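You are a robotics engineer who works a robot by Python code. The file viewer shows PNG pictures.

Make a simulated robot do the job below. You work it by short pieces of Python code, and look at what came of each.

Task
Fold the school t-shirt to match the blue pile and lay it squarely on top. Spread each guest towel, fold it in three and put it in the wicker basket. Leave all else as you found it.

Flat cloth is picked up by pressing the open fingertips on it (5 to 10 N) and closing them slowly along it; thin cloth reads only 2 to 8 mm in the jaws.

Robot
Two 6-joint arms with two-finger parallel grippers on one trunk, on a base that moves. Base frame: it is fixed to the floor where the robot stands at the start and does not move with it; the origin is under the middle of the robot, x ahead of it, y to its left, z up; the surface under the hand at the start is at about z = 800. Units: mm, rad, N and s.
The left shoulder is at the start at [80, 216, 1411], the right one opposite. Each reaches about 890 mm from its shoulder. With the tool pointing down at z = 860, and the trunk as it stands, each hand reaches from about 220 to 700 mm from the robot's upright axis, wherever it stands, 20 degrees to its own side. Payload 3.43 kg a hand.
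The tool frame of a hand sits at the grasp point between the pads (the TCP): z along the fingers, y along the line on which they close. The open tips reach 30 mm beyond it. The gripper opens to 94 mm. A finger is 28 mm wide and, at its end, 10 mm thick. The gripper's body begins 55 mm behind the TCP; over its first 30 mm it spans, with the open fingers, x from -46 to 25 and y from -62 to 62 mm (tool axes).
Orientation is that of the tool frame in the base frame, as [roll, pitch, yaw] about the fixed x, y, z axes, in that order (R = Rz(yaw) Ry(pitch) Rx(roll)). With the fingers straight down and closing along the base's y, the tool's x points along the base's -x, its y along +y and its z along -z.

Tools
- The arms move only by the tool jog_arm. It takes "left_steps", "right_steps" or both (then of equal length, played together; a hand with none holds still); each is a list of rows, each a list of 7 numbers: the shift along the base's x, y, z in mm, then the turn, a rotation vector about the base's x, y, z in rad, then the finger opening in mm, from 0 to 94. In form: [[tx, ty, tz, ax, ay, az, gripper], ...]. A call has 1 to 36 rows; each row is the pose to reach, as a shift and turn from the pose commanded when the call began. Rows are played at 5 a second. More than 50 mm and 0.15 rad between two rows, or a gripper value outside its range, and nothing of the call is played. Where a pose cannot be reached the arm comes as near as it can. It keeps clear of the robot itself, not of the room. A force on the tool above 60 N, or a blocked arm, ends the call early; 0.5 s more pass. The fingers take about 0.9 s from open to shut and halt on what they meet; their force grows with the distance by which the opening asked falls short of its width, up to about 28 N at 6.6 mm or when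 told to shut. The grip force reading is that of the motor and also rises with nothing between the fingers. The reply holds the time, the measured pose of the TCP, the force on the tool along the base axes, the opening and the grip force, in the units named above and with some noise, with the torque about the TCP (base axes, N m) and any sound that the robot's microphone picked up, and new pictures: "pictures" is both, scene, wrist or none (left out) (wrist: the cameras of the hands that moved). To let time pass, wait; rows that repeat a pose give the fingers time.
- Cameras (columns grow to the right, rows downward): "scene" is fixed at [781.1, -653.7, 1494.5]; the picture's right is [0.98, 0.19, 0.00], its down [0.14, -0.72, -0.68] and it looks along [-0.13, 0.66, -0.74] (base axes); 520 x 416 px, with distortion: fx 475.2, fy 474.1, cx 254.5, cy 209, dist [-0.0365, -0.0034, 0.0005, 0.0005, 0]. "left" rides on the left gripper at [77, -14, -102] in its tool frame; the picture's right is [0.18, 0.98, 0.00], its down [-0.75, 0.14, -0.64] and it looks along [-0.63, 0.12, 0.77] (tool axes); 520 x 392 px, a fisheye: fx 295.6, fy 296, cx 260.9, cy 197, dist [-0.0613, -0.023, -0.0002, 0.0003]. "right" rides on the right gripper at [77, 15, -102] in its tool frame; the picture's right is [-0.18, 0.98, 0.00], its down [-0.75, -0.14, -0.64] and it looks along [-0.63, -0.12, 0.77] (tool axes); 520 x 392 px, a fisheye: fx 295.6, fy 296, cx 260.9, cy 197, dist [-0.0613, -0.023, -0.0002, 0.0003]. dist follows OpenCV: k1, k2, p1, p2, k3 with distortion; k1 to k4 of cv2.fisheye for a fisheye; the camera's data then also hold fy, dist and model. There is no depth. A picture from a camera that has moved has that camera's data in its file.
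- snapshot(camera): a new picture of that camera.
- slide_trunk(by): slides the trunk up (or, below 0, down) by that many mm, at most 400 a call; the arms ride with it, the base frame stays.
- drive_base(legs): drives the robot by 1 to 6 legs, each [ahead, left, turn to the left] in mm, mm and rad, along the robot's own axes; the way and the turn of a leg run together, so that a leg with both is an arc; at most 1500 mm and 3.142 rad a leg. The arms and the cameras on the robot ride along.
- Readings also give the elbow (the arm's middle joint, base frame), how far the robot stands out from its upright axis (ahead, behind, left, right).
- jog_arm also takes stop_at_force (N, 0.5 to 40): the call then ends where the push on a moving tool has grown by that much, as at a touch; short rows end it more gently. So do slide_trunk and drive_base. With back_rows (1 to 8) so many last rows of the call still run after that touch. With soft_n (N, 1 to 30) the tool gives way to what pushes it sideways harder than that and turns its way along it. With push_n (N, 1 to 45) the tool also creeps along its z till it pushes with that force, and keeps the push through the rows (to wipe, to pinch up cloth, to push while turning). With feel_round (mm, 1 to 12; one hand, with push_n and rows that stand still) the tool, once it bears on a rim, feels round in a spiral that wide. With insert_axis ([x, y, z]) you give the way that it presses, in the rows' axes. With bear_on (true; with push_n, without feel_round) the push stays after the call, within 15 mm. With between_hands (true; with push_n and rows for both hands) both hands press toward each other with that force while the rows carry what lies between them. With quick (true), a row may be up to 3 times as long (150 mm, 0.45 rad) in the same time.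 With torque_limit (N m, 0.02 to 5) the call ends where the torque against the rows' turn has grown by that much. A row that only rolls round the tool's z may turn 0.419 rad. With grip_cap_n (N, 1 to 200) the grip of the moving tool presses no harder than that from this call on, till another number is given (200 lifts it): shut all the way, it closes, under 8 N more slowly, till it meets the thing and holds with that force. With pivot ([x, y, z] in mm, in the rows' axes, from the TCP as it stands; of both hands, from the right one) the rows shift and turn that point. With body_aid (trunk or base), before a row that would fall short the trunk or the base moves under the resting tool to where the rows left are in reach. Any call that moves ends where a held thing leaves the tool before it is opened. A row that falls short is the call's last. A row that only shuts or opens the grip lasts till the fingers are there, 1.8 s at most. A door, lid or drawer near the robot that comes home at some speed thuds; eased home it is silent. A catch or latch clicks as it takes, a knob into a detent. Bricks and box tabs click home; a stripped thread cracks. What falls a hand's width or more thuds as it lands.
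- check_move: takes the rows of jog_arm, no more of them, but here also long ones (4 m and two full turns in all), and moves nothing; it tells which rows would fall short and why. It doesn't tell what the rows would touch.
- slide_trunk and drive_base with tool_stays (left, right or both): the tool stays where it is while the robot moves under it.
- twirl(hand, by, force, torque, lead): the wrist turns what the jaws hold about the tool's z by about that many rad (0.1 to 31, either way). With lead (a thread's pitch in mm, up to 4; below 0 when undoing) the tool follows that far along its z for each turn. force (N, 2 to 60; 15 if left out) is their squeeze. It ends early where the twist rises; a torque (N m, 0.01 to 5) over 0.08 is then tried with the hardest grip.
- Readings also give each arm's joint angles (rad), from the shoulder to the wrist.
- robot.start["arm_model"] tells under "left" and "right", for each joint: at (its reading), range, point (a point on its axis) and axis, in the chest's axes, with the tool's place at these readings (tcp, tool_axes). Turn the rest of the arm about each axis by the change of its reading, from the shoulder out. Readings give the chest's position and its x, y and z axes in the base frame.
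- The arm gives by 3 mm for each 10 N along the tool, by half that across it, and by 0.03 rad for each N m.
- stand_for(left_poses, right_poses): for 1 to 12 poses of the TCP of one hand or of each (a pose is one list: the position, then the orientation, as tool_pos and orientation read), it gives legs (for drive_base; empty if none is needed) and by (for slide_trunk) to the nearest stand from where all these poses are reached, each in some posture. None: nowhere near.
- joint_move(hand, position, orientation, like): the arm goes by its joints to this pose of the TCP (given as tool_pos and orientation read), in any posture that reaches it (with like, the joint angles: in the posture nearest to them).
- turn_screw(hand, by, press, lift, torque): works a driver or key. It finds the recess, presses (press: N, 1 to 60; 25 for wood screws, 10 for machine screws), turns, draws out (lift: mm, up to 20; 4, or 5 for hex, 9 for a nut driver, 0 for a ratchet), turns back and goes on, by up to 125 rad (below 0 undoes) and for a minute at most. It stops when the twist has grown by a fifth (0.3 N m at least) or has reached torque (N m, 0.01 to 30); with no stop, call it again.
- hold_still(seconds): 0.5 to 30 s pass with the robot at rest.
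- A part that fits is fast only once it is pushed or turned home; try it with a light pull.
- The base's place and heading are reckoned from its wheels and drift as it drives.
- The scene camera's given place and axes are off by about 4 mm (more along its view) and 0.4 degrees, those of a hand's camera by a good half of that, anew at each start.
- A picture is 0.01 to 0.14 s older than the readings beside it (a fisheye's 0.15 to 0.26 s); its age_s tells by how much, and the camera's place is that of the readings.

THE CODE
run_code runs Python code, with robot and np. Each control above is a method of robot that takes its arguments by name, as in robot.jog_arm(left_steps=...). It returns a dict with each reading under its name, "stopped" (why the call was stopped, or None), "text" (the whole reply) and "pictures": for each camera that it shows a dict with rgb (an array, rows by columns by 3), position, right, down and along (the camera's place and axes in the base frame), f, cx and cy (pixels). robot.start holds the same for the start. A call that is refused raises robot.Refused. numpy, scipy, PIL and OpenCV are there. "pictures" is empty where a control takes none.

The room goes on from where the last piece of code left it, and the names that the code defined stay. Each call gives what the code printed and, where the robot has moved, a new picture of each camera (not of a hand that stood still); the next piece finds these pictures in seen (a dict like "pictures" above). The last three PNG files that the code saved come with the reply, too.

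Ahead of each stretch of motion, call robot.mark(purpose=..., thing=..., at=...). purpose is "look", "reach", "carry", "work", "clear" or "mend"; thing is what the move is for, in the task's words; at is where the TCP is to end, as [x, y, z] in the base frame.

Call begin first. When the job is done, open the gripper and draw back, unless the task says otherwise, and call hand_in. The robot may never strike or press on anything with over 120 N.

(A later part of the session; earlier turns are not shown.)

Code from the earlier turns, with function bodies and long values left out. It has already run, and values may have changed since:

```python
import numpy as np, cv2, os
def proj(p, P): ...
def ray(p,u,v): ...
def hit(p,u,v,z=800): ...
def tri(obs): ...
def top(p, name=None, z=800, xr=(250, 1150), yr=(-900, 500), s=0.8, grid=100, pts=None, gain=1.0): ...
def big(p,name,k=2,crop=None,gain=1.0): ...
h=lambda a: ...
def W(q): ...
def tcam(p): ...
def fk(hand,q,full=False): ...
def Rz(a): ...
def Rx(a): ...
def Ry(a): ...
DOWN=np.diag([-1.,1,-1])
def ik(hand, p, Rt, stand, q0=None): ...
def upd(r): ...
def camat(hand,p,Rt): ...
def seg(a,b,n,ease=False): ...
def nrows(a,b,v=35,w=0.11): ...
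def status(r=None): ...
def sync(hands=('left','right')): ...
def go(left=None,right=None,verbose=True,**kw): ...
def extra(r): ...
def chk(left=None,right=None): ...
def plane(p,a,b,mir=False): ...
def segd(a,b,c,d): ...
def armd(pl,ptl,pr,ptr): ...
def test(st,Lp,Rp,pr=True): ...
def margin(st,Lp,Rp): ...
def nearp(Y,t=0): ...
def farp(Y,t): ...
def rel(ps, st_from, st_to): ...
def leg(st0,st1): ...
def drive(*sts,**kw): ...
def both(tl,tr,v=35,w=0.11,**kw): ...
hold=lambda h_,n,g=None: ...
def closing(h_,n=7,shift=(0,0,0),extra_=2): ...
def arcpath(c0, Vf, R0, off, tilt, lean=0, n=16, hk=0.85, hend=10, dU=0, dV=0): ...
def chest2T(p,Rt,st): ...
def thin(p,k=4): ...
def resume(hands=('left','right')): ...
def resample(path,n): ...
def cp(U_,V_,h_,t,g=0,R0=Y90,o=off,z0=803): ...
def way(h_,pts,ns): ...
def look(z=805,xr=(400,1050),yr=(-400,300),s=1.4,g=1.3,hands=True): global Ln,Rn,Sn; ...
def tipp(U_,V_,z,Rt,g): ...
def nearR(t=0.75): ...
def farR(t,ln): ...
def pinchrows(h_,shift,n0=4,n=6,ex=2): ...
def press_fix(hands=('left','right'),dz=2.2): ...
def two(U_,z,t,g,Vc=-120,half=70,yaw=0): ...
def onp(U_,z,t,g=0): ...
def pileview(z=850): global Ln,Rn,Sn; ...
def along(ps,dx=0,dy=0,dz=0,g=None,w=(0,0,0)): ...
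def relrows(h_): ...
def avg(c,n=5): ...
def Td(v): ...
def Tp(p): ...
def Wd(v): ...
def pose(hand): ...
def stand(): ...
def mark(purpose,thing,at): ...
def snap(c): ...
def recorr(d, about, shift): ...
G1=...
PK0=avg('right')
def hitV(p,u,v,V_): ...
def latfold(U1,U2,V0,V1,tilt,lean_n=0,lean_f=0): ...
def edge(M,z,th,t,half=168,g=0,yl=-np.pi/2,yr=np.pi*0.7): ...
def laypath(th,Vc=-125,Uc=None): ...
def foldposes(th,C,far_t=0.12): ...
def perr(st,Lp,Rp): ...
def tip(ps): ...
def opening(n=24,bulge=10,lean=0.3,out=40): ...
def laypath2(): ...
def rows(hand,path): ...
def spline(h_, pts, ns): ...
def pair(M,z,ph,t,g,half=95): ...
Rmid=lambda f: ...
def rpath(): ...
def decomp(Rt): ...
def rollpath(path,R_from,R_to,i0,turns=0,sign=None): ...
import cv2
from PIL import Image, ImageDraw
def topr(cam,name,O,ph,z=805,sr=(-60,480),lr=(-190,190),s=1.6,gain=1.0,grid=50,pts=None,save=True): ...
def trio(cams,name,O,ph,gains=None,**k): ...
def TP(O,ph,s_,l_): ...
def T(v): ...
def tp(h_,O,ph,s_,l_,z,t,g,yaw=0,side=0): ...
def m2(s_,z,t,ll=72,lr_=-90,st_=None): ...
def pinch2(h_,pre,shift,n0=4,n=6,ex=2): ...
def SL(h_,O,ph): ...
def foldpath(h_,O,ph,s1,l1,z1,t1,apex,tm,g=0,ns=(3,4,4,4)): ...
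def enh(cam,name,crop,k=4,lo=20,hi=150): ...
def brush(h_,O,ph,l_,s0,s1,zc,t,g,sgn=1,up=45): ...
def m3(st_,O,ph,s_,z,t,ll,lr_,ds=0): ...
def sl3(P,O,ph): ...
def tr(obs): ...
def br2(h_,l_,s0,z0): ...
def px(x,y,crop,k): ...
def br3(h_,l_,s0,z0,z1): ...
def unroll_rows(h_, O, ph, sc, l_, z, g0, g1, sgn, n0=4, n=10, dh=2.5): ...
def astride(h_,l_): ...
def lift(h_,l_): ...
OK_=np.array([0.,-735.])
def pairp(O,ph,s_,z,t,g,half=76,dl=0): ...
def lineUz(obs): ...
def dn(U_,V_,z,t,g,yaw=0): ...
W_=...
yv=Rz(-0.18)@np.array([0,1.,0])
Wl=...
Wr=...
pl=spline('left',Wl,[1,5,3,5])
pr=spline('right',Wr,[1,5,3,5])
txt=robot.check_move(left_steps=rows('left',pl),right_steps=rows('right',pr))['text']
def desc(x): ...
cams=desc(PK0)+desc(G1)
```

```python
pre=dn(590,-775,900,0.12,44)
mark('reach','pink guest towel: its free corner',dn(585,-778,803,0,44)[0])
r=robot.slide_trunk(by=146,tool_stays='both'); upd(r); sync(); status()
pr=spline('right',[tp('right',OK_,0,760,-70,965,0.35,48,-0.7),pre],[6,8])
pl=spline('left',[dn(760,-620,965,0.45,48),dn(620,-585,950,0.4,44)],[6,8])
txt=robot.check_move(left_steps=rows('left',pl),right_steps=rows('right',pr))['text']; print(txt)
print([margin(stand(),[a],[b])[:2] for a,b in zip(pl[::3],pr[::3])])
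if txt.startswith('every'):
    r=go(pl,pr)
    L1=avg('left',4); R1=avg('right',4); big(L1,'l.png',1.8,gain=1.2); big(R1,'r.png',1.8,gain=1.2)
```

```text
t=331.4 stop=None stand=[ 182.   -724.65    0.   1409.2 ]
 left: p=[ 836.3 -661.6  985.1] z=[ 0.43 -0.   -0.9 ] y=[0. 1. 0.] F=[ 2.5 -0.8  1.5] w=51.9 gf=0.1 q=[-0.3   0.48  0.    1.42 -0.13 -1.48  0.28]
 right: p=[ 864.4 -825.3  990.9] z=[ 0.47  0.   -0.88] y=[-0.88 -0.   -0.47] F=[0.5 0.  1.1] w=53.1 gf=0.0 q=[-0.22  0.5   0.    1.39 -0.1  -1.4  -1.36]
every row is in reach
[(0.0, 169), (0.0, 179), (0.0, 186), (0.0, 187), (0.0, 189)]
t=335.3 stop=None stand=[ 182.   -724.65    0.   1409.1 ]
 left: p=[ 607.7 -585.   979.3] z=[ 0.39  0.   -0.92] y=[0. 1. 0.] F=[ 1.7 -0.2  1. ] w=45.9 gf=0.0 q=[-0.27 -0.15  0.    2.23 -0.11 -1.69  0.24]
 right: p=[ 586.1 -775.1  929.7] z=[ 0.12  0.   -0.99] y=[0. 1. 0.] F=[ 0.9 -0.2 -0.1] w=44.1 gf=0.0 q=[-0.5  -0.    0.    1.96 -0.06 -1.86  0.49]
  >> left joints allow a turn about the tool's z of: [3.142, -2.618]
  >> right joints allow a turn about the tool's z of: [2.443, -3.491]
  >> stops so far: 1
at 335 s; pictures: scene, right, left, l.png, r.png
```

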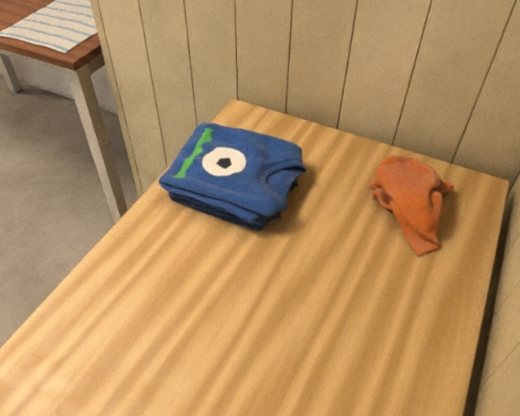

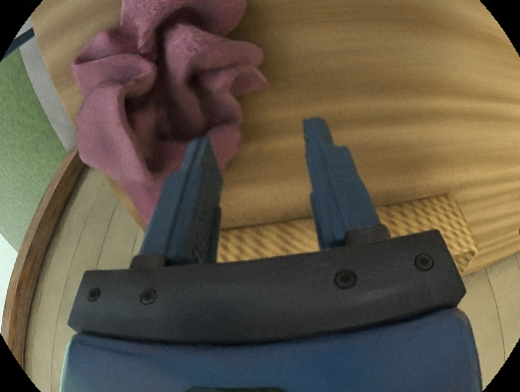

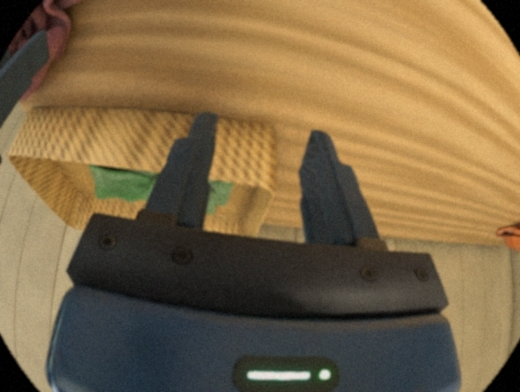

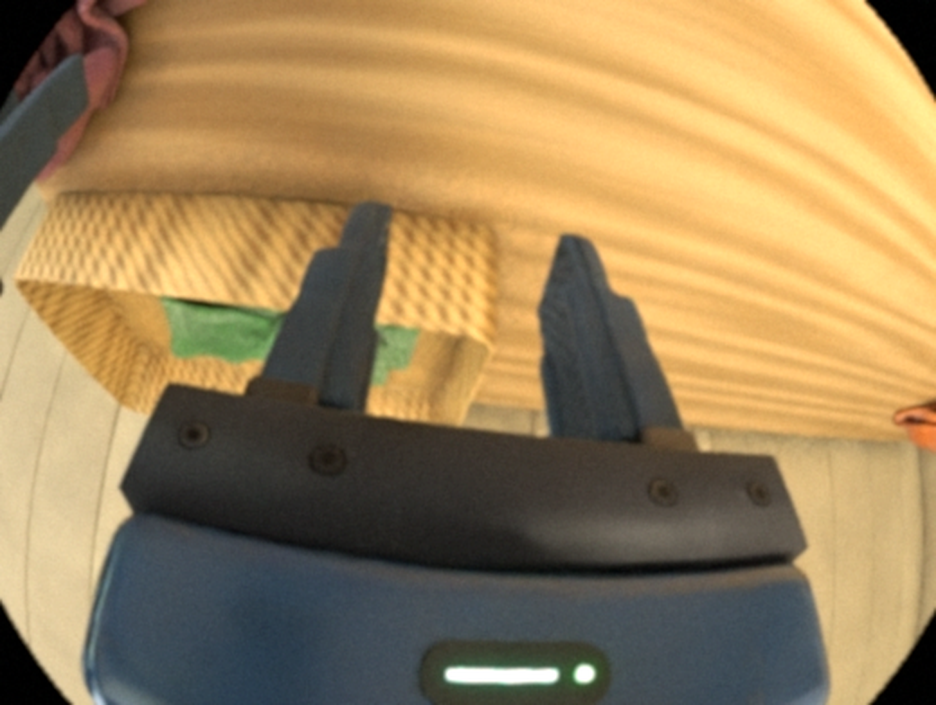

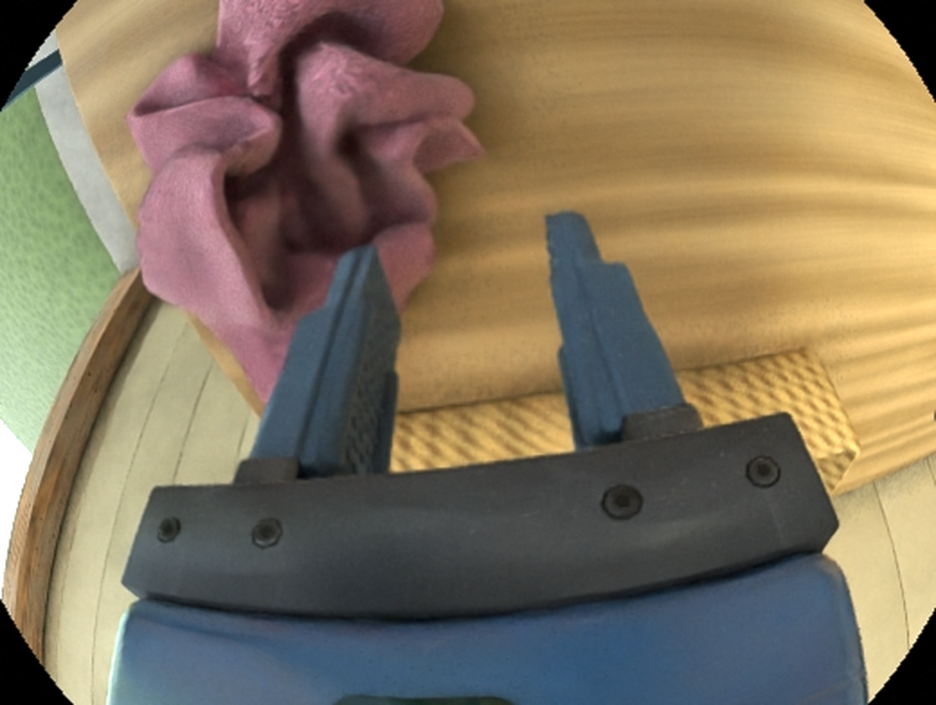

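```python
print('table corner old',np.round(hit(G1,68/1.8,32/1.8,800)),'now',np.round(hit(R1,57/1.8,28/1.8,800)))
print('basket foot old',np.round(hit(G1,640/1.8,325/1.8,800)),np.round(hit(G1,330/1.8,360/1.8,800)),'now',np.round(hit(R1,800/1.8,348/1.8,800)),np.round(hit(R1,410/1.8,412/1.8,800)))
tipo=tr([(PK0,275/1.8,135/1.8),(G1,410/1.8,160/1.8)]); print('tip old',np.round(tipo))
for z in (805,815,825): print(z,np.round(hit(R1,484/1.8,154/1.8,z)),np.round(hit(PK0,275/1.8,135/1.8,z)),np.round(hit(G1,410/1.8,160/1.8,z)))
print('wall top old',np.round(tr([(PK0,100/1.8,150/1.8),(G1,357/1.8,160/1.8)])))
print('roll end old',np.round(tr([(PK0,262/1.8,50/1.8),(G1,402/1.8,117/1.8)])))
big(R1,'r.png',5,crop=(170,20,300,150),gain=1.5); big(PK0,'p0.png',5,crop=(30,0,180,170),gain=1.7)
top(R1,'t.png',z=815,xr=(470,720),yr=(-900,-700),s=3.5,grid=25,gain=1.5)
```

```text
table corner old [ 409. -967.  800.] now [ 442. -962.  800.]
basket foot old [ 773. -637.  800.] [ 762. -896.  800.] now [ 774. -559.  800.] [ 778. -849.  800.]
tip old [ 580. -776.  824.]
805 [ 599. -767.  805.] [ 583. -784.  805.] [ 591. -780.  805.]
815 [ 594. -767.  815.] [ 581. -780.  815.] [ 585. -779.  815.]
825 [ 589. -767.  825.] [ 580. -776.  825.] [ 580. -777.  825.]
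wall top old [ 559. -797.  857.]
roll end old [ 558. -777.  814.]
at 335 s; pictures: r.png, p0.png, t.png
```

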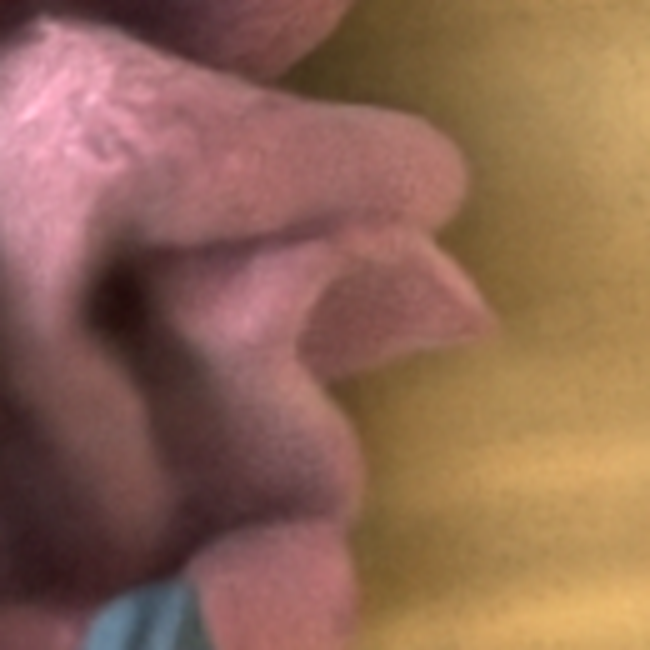

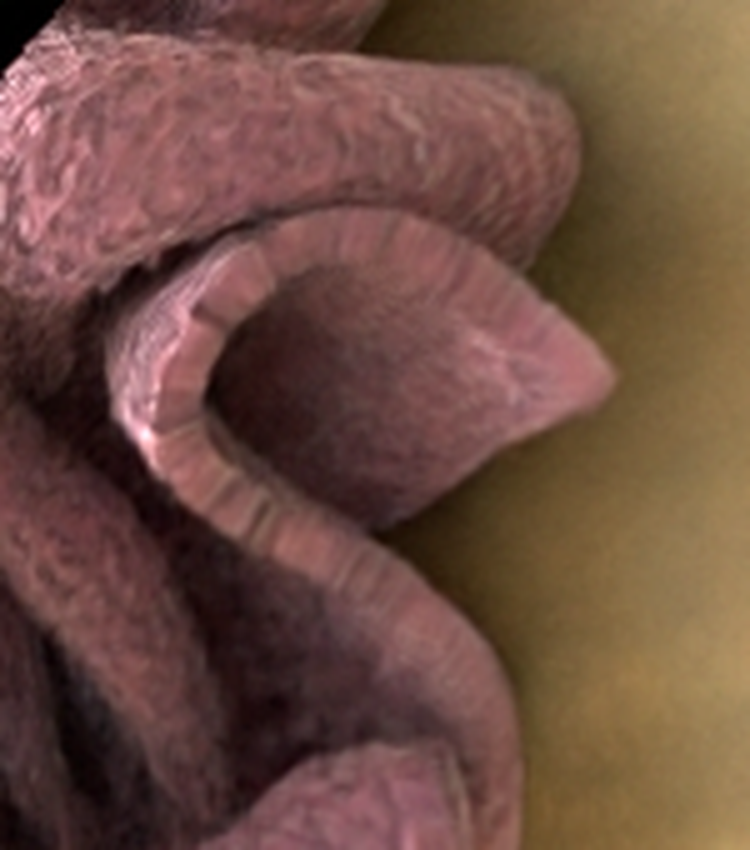

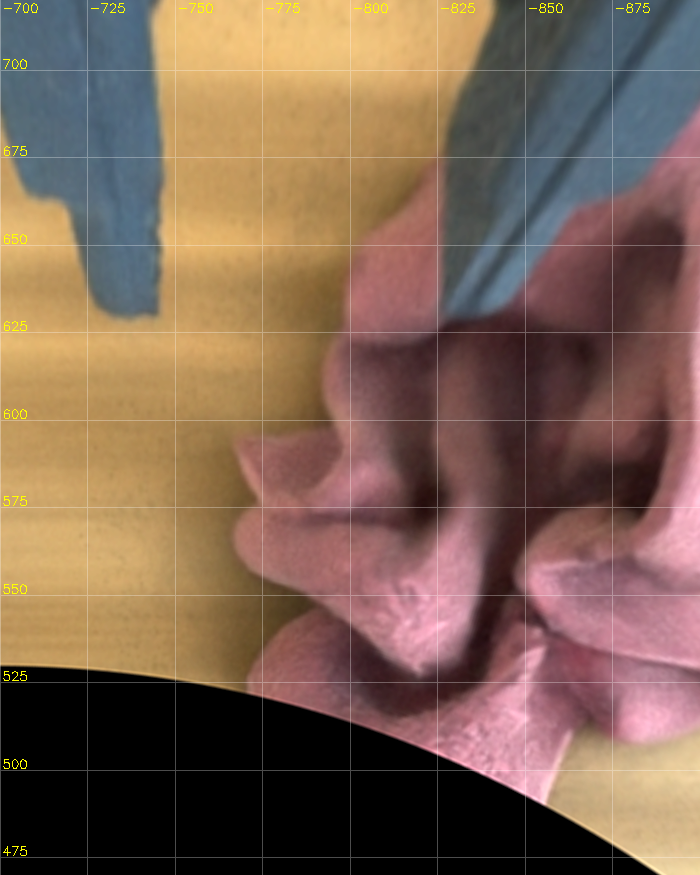

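```python
hemP=[(612,378),(540,305),(480,255),(380,228),(260,255),(195,330),(178,420),(250,515),(330,560),(400,595),(470,670),(500,760)]
big(G1,'g1.png',8,crop=(165,40,245,140),gain=1.5)
# draw epipolar rays of the hem points in G1 and (with drift offset) in R1
def overlay(cam,name,crop,k,off,gain=1.5):
    im=np.asarray(cam['rgb']).astype(np.float32)[crop[1]:crop[3],crop[0]:crop[2]]*gain
    I=Image.fromarray(np.clip(cv2.resize(im,None,fx=k,fy=k,interpolation=cv2.INTER_CUBIC),0,255).astype(np.uint8)); D=ImageDraw.Draw(I)
    for j,(x,y) in enumerate(hemP):
        pts=[]
        for z in (815,825,835,845,855):
            P=hit(PK0,*px(x,y,(30,0),5),z)+np.array(off); u,v,_=proj(cam,P); pts.append(((u-crop[0]+.5)*k,(v-crop[1]+.5)*k))
        D.line(pts,fill=(255,255,0)); 
        for q,c in zip(pts,[(0,0,255),(0,255,255),(0,255,0),(255,128,0),(255,0,0)]): D.ellipse([q[0]-3,q[1]-3,q[0]+3,q[1]+3],fill=c)
        D.text((pts[0][0]+4,pts[0][1]),str(j),fill=(255,255,255))
    I.save(name)
overlay(G1,'g1.png',(170,50,240,130),11,(0,0,0)); overlay(R1,'r.png',(200,40,285,135),10,(9,9,0))
```

```text
at 335 s; pictures: g1.png, r.png
```

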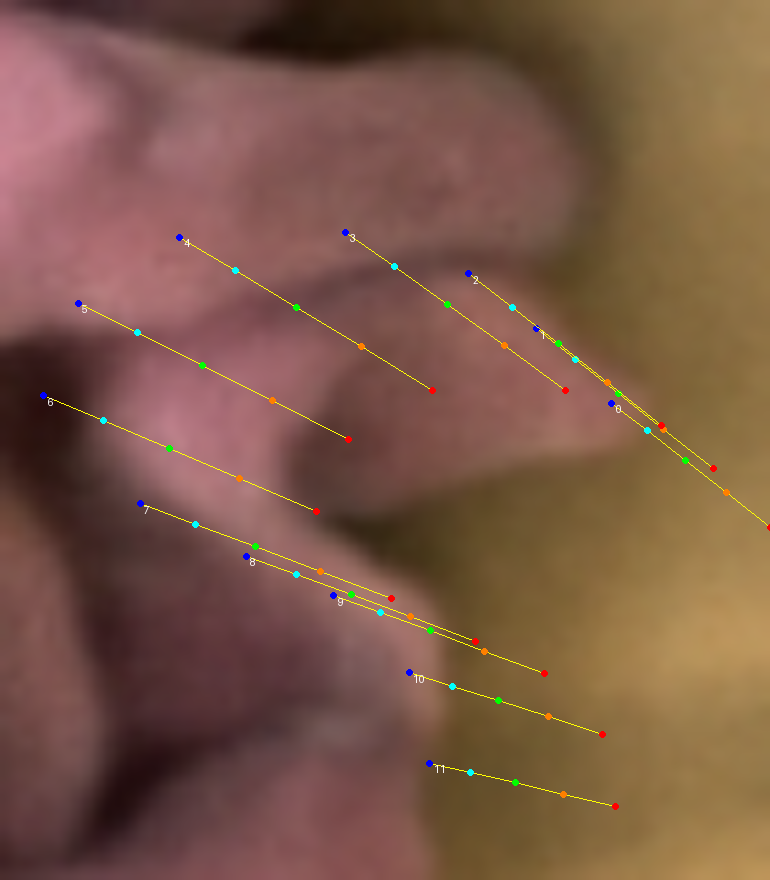

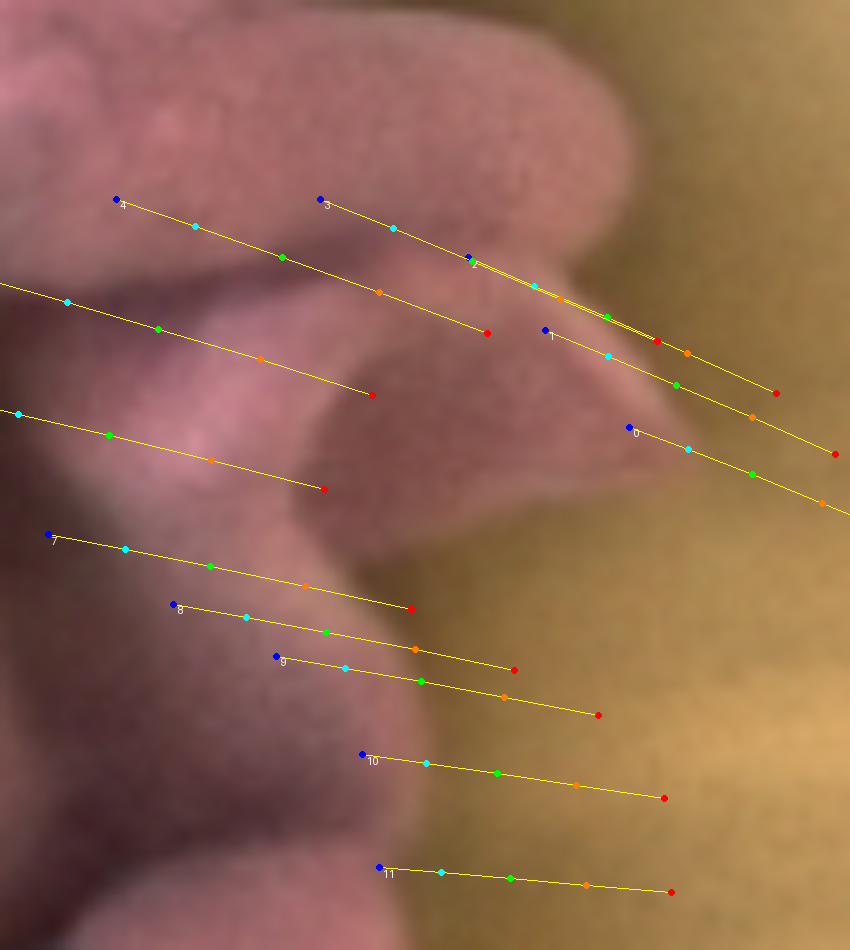

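```python
zs=[824,824,826,835,844,848,849,845,838,830,820,815]
HP=np.array([hit(PK0,*px(x,y,(30,0),5),z)+np.array([9,9,0]) for (x,y),z in zip(hemP,zs)])
print(np.c_[np.round(HP),np.round(np.r_[0,np.cumsum(np.linalg.norm(np.diff(HP,axis=0),axis=1))])])
for z in (803,812): print('lower hem',np.round(hit(PK0,*px(385,525,(30,0),5),z)+[9,9,0]),np.round(hit(R1,*px(350,570,(200,40),10),z)))
for z in (815,825,835): print('awning foot',np.round(hit(R1,*px(40,430,(200,40),10),z)),'ridge',np.round(hit(R1,*px(100,420,(170,20),5),z)))
```

```text
[[ 589. -767.  824.    0.]
 [ 580. -772.  824.   10.]
 [ 573. -775.  826.   17.]
 [ 567. -778.  835.   29.]
 [ 564. -784.  844.   40.]
 [ 567. -790.  848.   47.]
 [ 573. -793.  849.   55.]
 [ 584. -793.  845.   67.]
 [ 592. -792.  838.   77.]
 [ 600. -792.  830.   89.]
 [ 613. -795.  820.  105.]
 [ 626. -799.  815.  120.]]
lower hem [ 599. -809.  803.] [ 604. -797.  803.]
lower hem [ 597. -803.  812.] [ 600. -795.  812.]
awning foot [ 580. -815.  815.] ridge [ 596. -831.  815.]
awning foot [ 576. -812.  825.] ridge [ 591. -828.  825.]
awning foot [ 572. -810.  835.] ridge [ 586. -824.  835.]
at 335 s; pictures: none, as the robot has not moved
```

```python
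def sd(U_,V_,z,side,g,t=0,yaw=0): return tipp(U_,V_,z,Rz(yaw)@Ry(-t)@Rx(side)@DOWN,g)
preL=sd(591,-738,826,-0.87,22)
pl=spline('left',[sd(600,-660,885,-0.5,30,0.15),preL],[6,6])
pr=spline('right',[dn(600,-850,935,0.2,44),dn(610,-885,945,0.25,44)],[5,7])
txt=robot.check_move(left_steps=rows('left',pl),right_steps=rows('right',pr))['text']; print(txt)
print([margin(stand(),[a],[b]) for a,b in zip(pl[::3]+[sd(591,-795,818,-0.87,22)],pr[::3]+[pr[-1]])])
if txt.startswith('every'):
    mark('reach','pink guest towel: its free corner',sd(591,-793,818,-0.87,22)[0])
    r=go(pl,pr)
    L2=avg('left',4); R2=avg('right',4); big(L2,'l.png',1.8,gain=1.3); big(R2,'r.png',1.8,gain=1.2)
```

```text
every row is in reach
[(0.0, 200, np.float64(0.14), np.float64(2.02)), (0.0, 218, np.float64(0.12), np.float64(2.07)), (0.0, 219, np.float64(0.13), np.float64(1.89)), (0.0, 218, np.float64(0.14), np.float64(1.68)), (0.0, 178, np.float64(0.16), np.float64(1.45))]
t=338.9 stop=None stand=[ 182.   -724.65    0.   1409.1 ]
 left: p=[ 591.5 -714.7  846.5] z=[ 0.01 -0.76 -0.65] y=[ 0.    0.65 -0.76] F=[ 0.9 -0.5 -1.2] w=22.9 gf=0.0 q=[-0.14 -0.04  0.    1.52  0.87 -1.4   0.02]
 right: p=[ 602.5 -884.6  974.2] z=[ 0.25  0.   -0.97] y=[0. 1. 0.] F=[-0.7 -0.4 -0.3] w=44.1 gf=0.0 q=[-0.19 -0.09  0.    2.19 -0.05 -1.86  0.18]
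  >> left joints allow a turn about the tool's z of: [2.967, -2.967]
  >> right joints allow a turn about the tool's z of: [2.793, -3.142]
  >> stops so far: 1
at 339 s; pictures: scene, right, left, l.png, r.png
```

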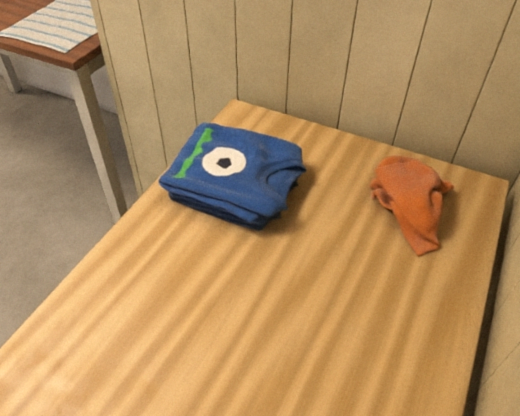

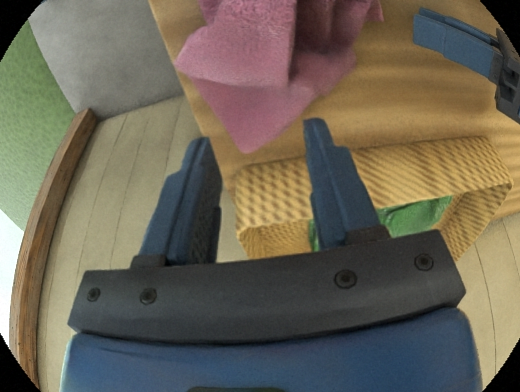

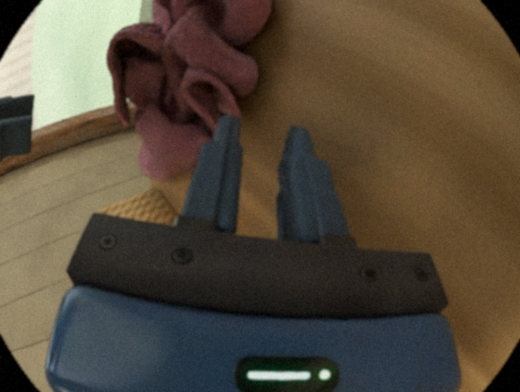

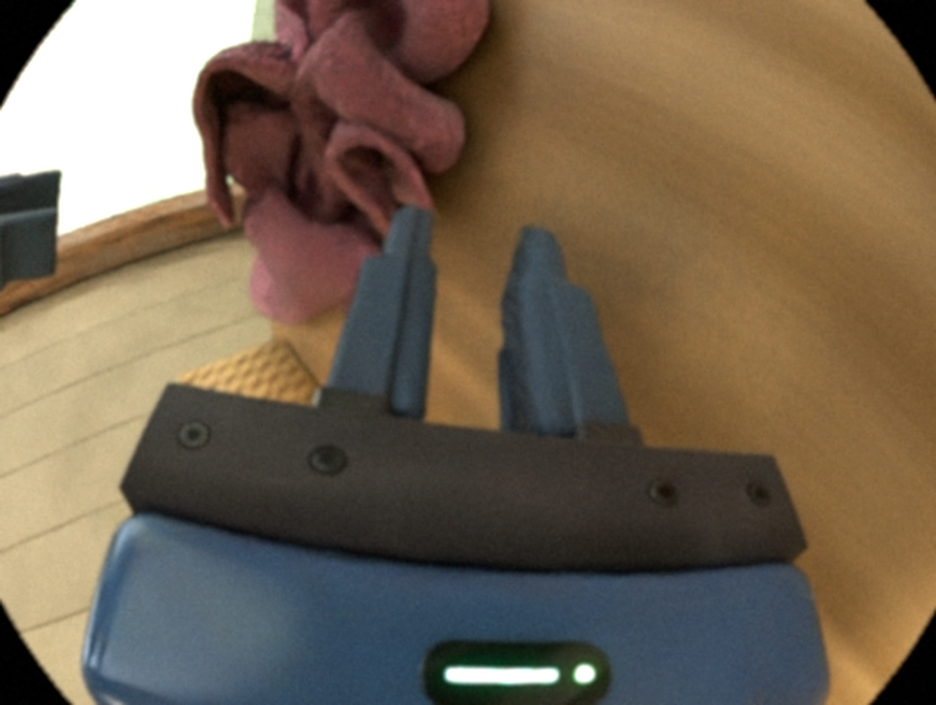

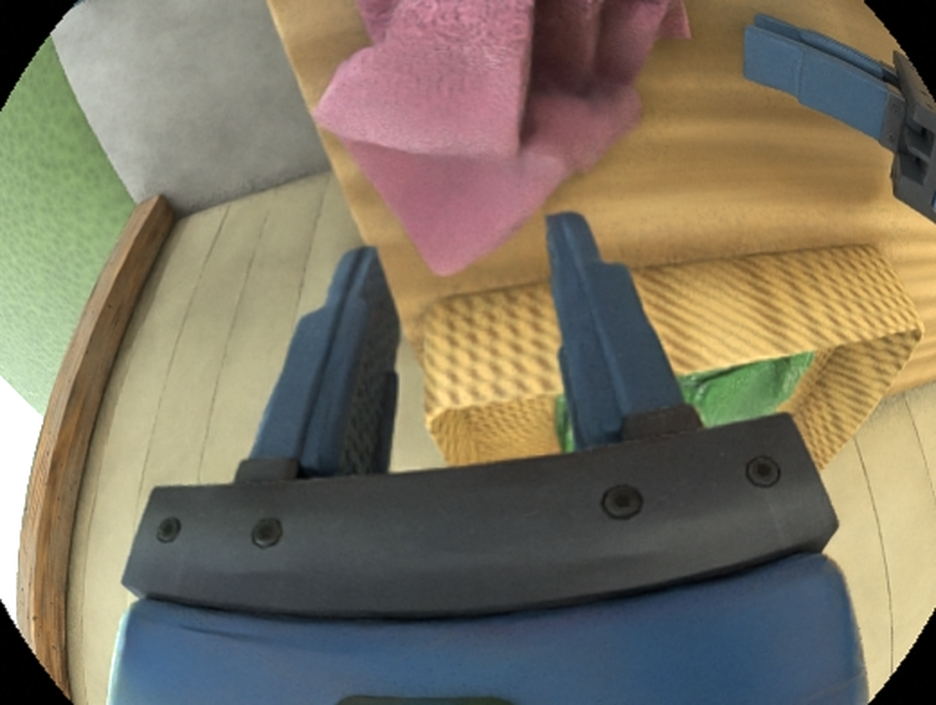

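```python
R2=avg('right',8); L2=avg('left',8)
big(R2,'r.png',4.5,crop=(160,0,400,170),gain=1.15); big(L2,'l.png',5,crop=(90,0,290,200),gain=1.7); big(R1,'r1.png',4.2,crop=(55,0,290,240),gain=1.35)
P2c=tr([(R2,520/1.8,155/1.8),(L2,226/1.8,226/1.8)]); print('P2',np.round(P2c))
print('P3',np.round(hit(R2,445/1.8,273/1.8,805)),np.round(hit(L2,272/1.8,320/1.8,805)))
print('P1',np.round(tr([(R2,690/1.8,38/1.8),(R1,484/1.8,154/1.8)])))
print('edge fold',np.round(tr([(R2,316/1.8,118/1.8),(R1,146/1.8,288/1.8)])))
print('left bump',np.round(hit(R2,642/1.8,100/1.8,810)),np.round(hit(R2,570/1.8,172/1.8,806)))
```

```text
P2 [ 628. -862.  863.]
P3 [ 748. -919.  805.] [ 767. -953.  805.]
P1 [ 592. -767.  820.]
edge fold [ 608. -951.  830.]
left bump [ 634. -790.  810.] [ 681. -832.  806.]
at 339 s; pictures: r.png, l.png, r1.png
```

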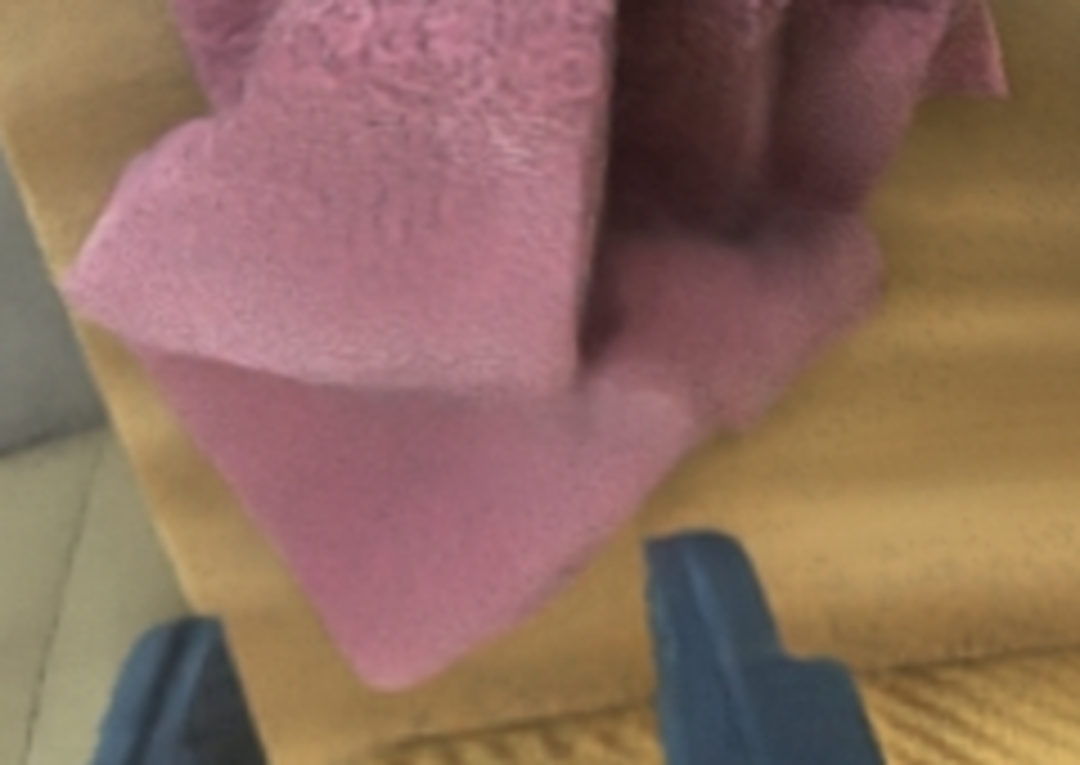

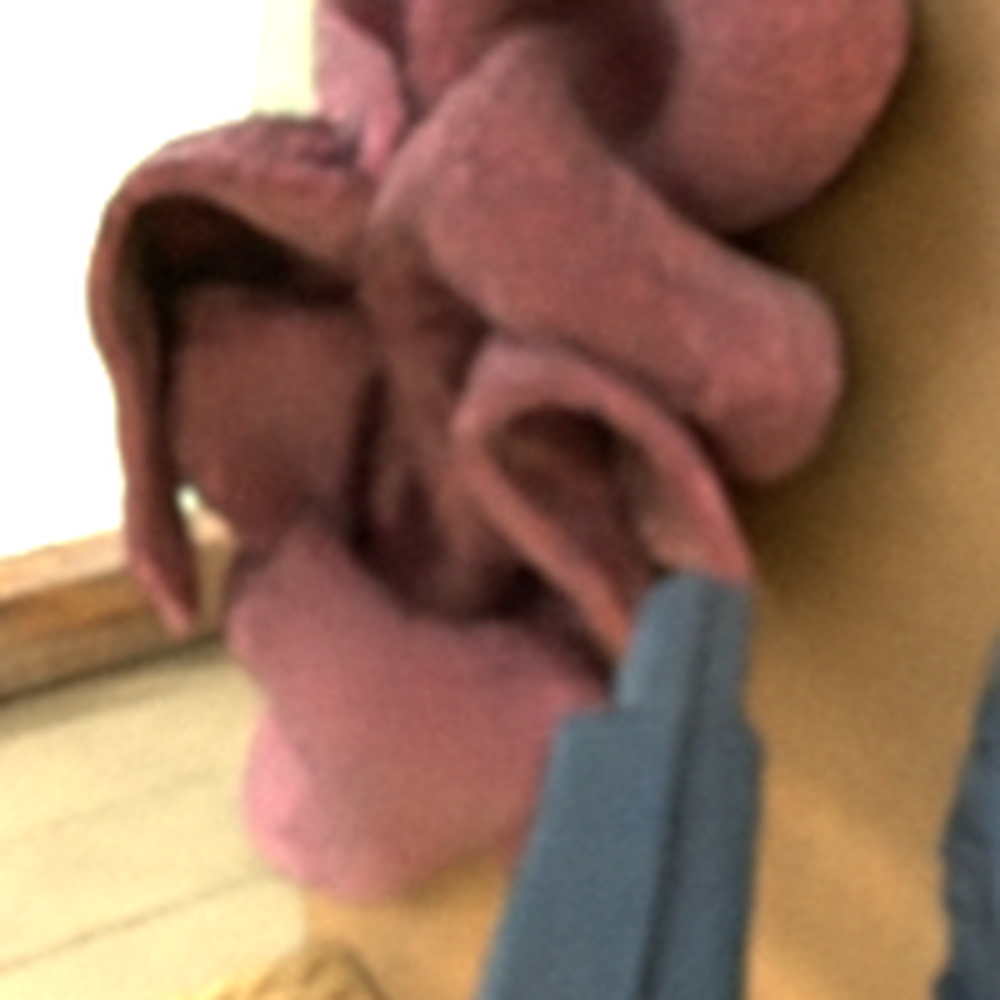

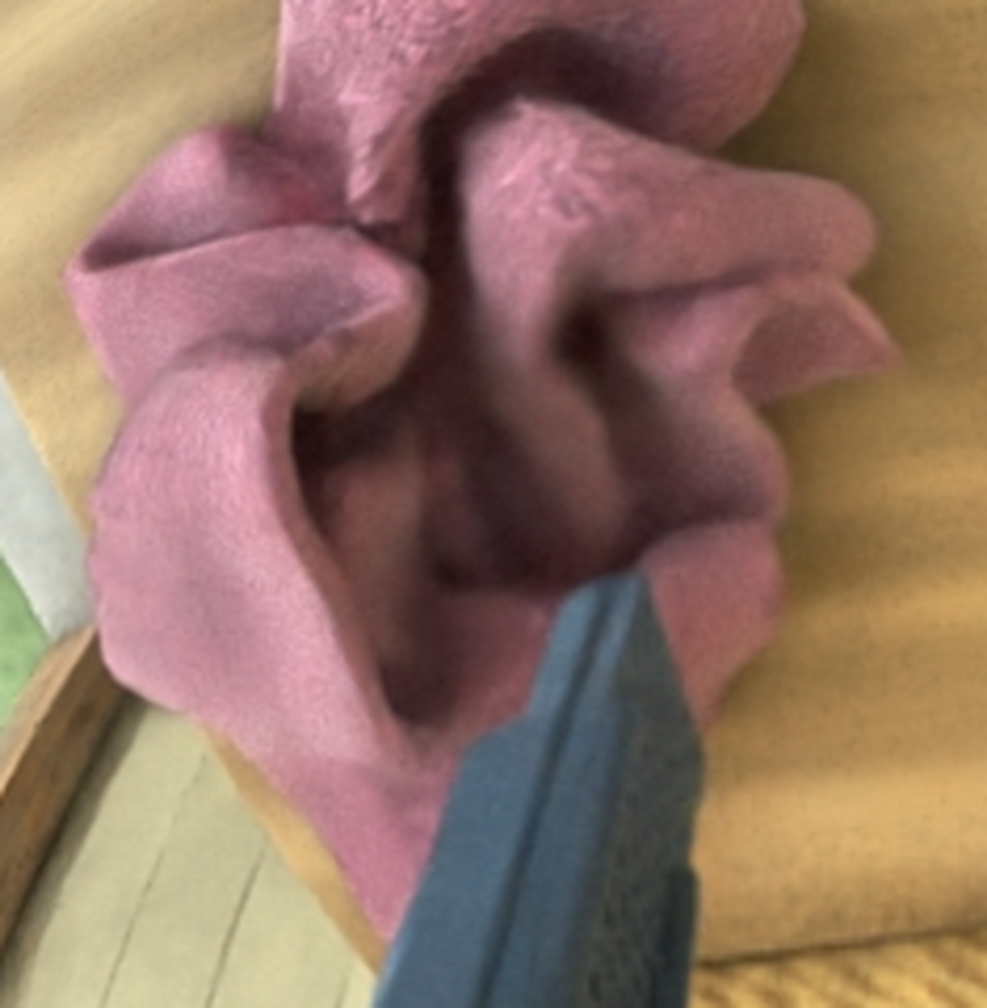

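```python
cL=(90,0); cR=(160,0); cR1=(55,0)
for x,y in ((182,630),(150,540),(135,430),(105,310),(115,215)):
    u,v=px(x,y,cL,5)
    best=None
    for V_ in np.arange(-890,-840,1.):
        P=hitV(L2,u,v,V_); a,b,_=proj(R2,P); X=(a-160+.5)*4.5; Y=(b+.5)*4.5
        e=abs(X-(577+(390-Y)*(33/390)))
        if best is None or e<best[0]: best=(e,P,X,Y)
    print(np.round(best[1]),round(best[2]),round(best[3]))
# short hem: R2 points against R1 outline
for x,y in ((450,390),(300,378),(150,345)):
    u,v=px(x,y,cR,4.5)
    print([ (z,np.round(hit(R2,u,v,z)[:2]).tolist(),[round((q-o+.5)*4.2) for q,o in zip(proj(R1,hit(R2,u,v,z))[:2],cR1)]) for z in (845,855,865)])
print('P3',np.round(tr([(R2,)+px(390,688,cR,4.5),(L2,)+px(262,830,cL,5)])))
```

```text
[ 629. -863.  862.] 576 398
[ 610. -860.  868.] 584 318
[ 589. -857.  871.] 589 213
[ 568. -853.  877.] 603 98
[ 552. -850.  877.] 609 2
[(845, [635.0, -885.0], [365, 738]), (855, [628.0, -884.0], [342, 749]), (865, [622.0, -884.0], [316, 761])]
[(845, [626.0, -911.0], [247, 730]), (855, [620.0, -909.0], [226, 741]), (865, [614.0, -907.0], [203, 753])]
[(845, [611.0, -935.0], [134, 703]), (855, [606.0, -932.0], [115, 714]), (865, [601.0, -929.0], [94, 726])]
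P3 [ 717. -915.  833.]
at 339 s; pictures: none, as the robot has not moved
```

```python
gP=sd(612,-888,861,-1.0,34,0,-0.45)
preL=[gP[0]-gP[1][:,2]*62,gP[1],34]
print(np.round(tip(preL)),margin(stand(),[preL,gP],[dn(560,-1010,1010,0.8,44)]*2))
pl=spline('left',[sd(612,-762,872,-0.93,30,0,-0.2),preL],[4,5])
pr=spline('right',[dn(595,-950,985,0.45,44),dn(560,-1000,1010,0.6,44,0.3)],[4,5])
txt=robot.check_move(left_steps=rows('left',pl),right_steps=rows('right',pr))['text']; print(txt)
print([margin(stand(),[a],[b]) for a,b in zip(pl[::2],pr[::2])])
```

```text
[ 635. -841.  894.] (0.0, 227, np.float64(0.38), np.float64(0.95))
every row is in reach
[(0.0, 224, np.float64(0.18), np.float64(1.52)), (0.0, 241, np.float64(0.24), np.float64(1.48)), (0.0, 250, np.float64(0.31), np.float64(1.4)), (0.0, 250, np.float64(0.37), np.float64(1.28)), (0.0, 243, np.float64(0.38), np.float64(1.09))]
at 339 s; pictures: scene
```

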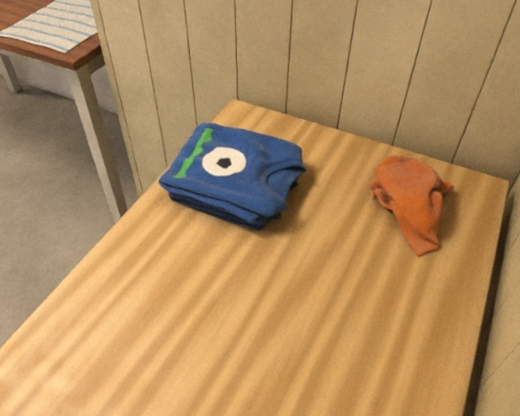

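```python
pr=spline('right',[dn(590,-940,985,0.45,44),dn(550,-975,1010,0.6,44,0.3)],[4,5])
mark('reach','pink guest towel: its raised corner',gP[0])
r=go(pl,pr)
L3=avg('left',4); R3=avg('right',4); big(L3,'l.png',1.8,gain=1.3); big(R3,'r.png',1.8,gain=1.1)
print(np.round(proj(L3,np.array([629,-863,862.]))[:2],1)*1.8)
```

```text
t=341.8 stop=None stand=[ 182.   -724.65    0.   1409.1 ]
 left: p=[ 646.1 -818.   911.7] z=[-0.36 -0.76 -0.54] y=[ 0.23  0.49 -0.84] F=[-1.3 -2.3 -0.6] w=33.9 gf=0.1 q=[-0.32  0.39  0.    1.09  0.99 -1.63 -0.14]
 right: p=[ 542.4 -971.8 1031.8] z=[ 0.54 -0.01 -0.84] y=[-0.2   0.97 -0.14] F=[ 0.7 -1.7  0.3] w=44.1 gf=0.0 q=[ 0.17 -0.42  0.    2.57  0.08 -1.57 -0.39]
  >> right hand out of reach, approached as far as the arm can: row 9 (row 9: joint 3 at its end (1 is at the shoulder); short by 9.0 mm and 0.052 rad)
  >> left joints allow a turn about the tool's z of: [2.793, -3.142]
  >> right joints allow a turn about the tool's z of: [3.316, -2.618]
  >> stops so far: 1
[514.08 231.12]
at 342 s; pictures: scene, right, left, l.png, r.png
```

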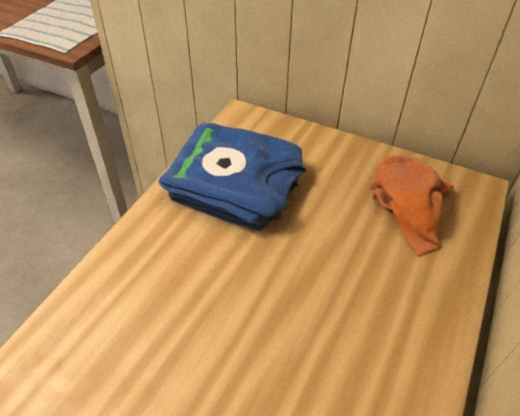

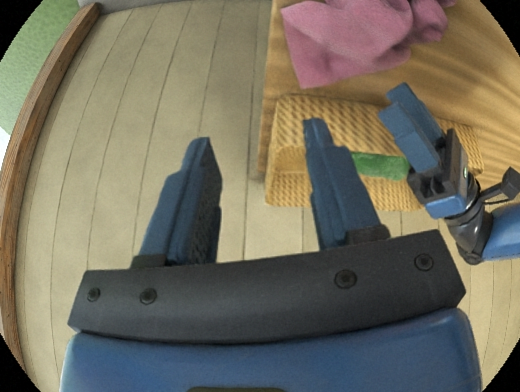

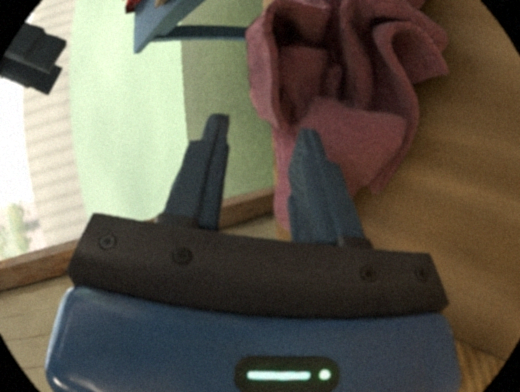

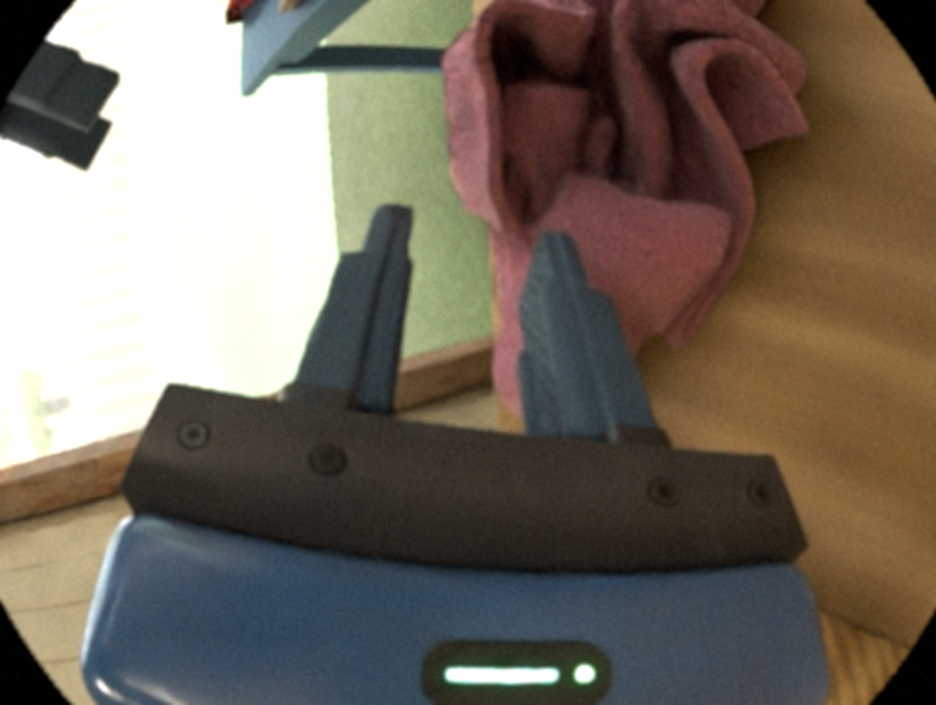

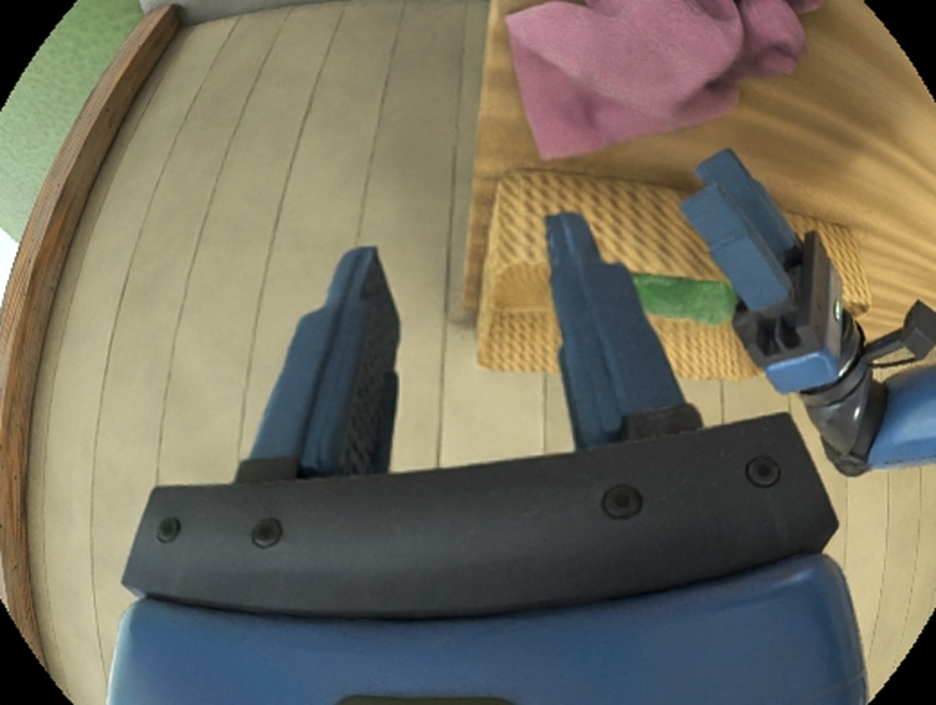

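```python
sync(('right',))
gP=sd(612,-888,860,-1.0,34,0,-0.45)
pl=spline('left',[gP],[5]); 
pl+= [[gP[0],gP[1],g] for g in (22,11,0,0)]
r=go(pl,None)
L3=avg('left',3); big(L3,'l.png',1.8,gain=1.4)
```

```text
t=344.8 stop=None stand=[ 182.   -724.65    0.   1409.1 ]
 left: p=[ 622.9 -864.5  877. ] z=[-0.36 -0.76 -0.54] y=[ 0.23  0.49 -0.84] F=[ 0.2 -2.1  0.2] w=2.2 gf=27.9 q=[-0.43  0.41  0.    0.95  1.01 -1.48 -0.18]
 right: p=[ 542.1 -971.7 1031.9] z=[ 0.54 -0.01 -0.84] y=[-0.2   0.97 -0.14] F=[ 0.8 -1.7  0.2] w=44.1 gf=0.0 q=[ 0.17 -0.42  0.    2.57  0.08 -1.57 -0.39]
  >> left joints allow a turn about the tool's z of: [2.793, -3.142]
  >> stops so far: 1
at 345 s; pictures: scene, left, l.png
```

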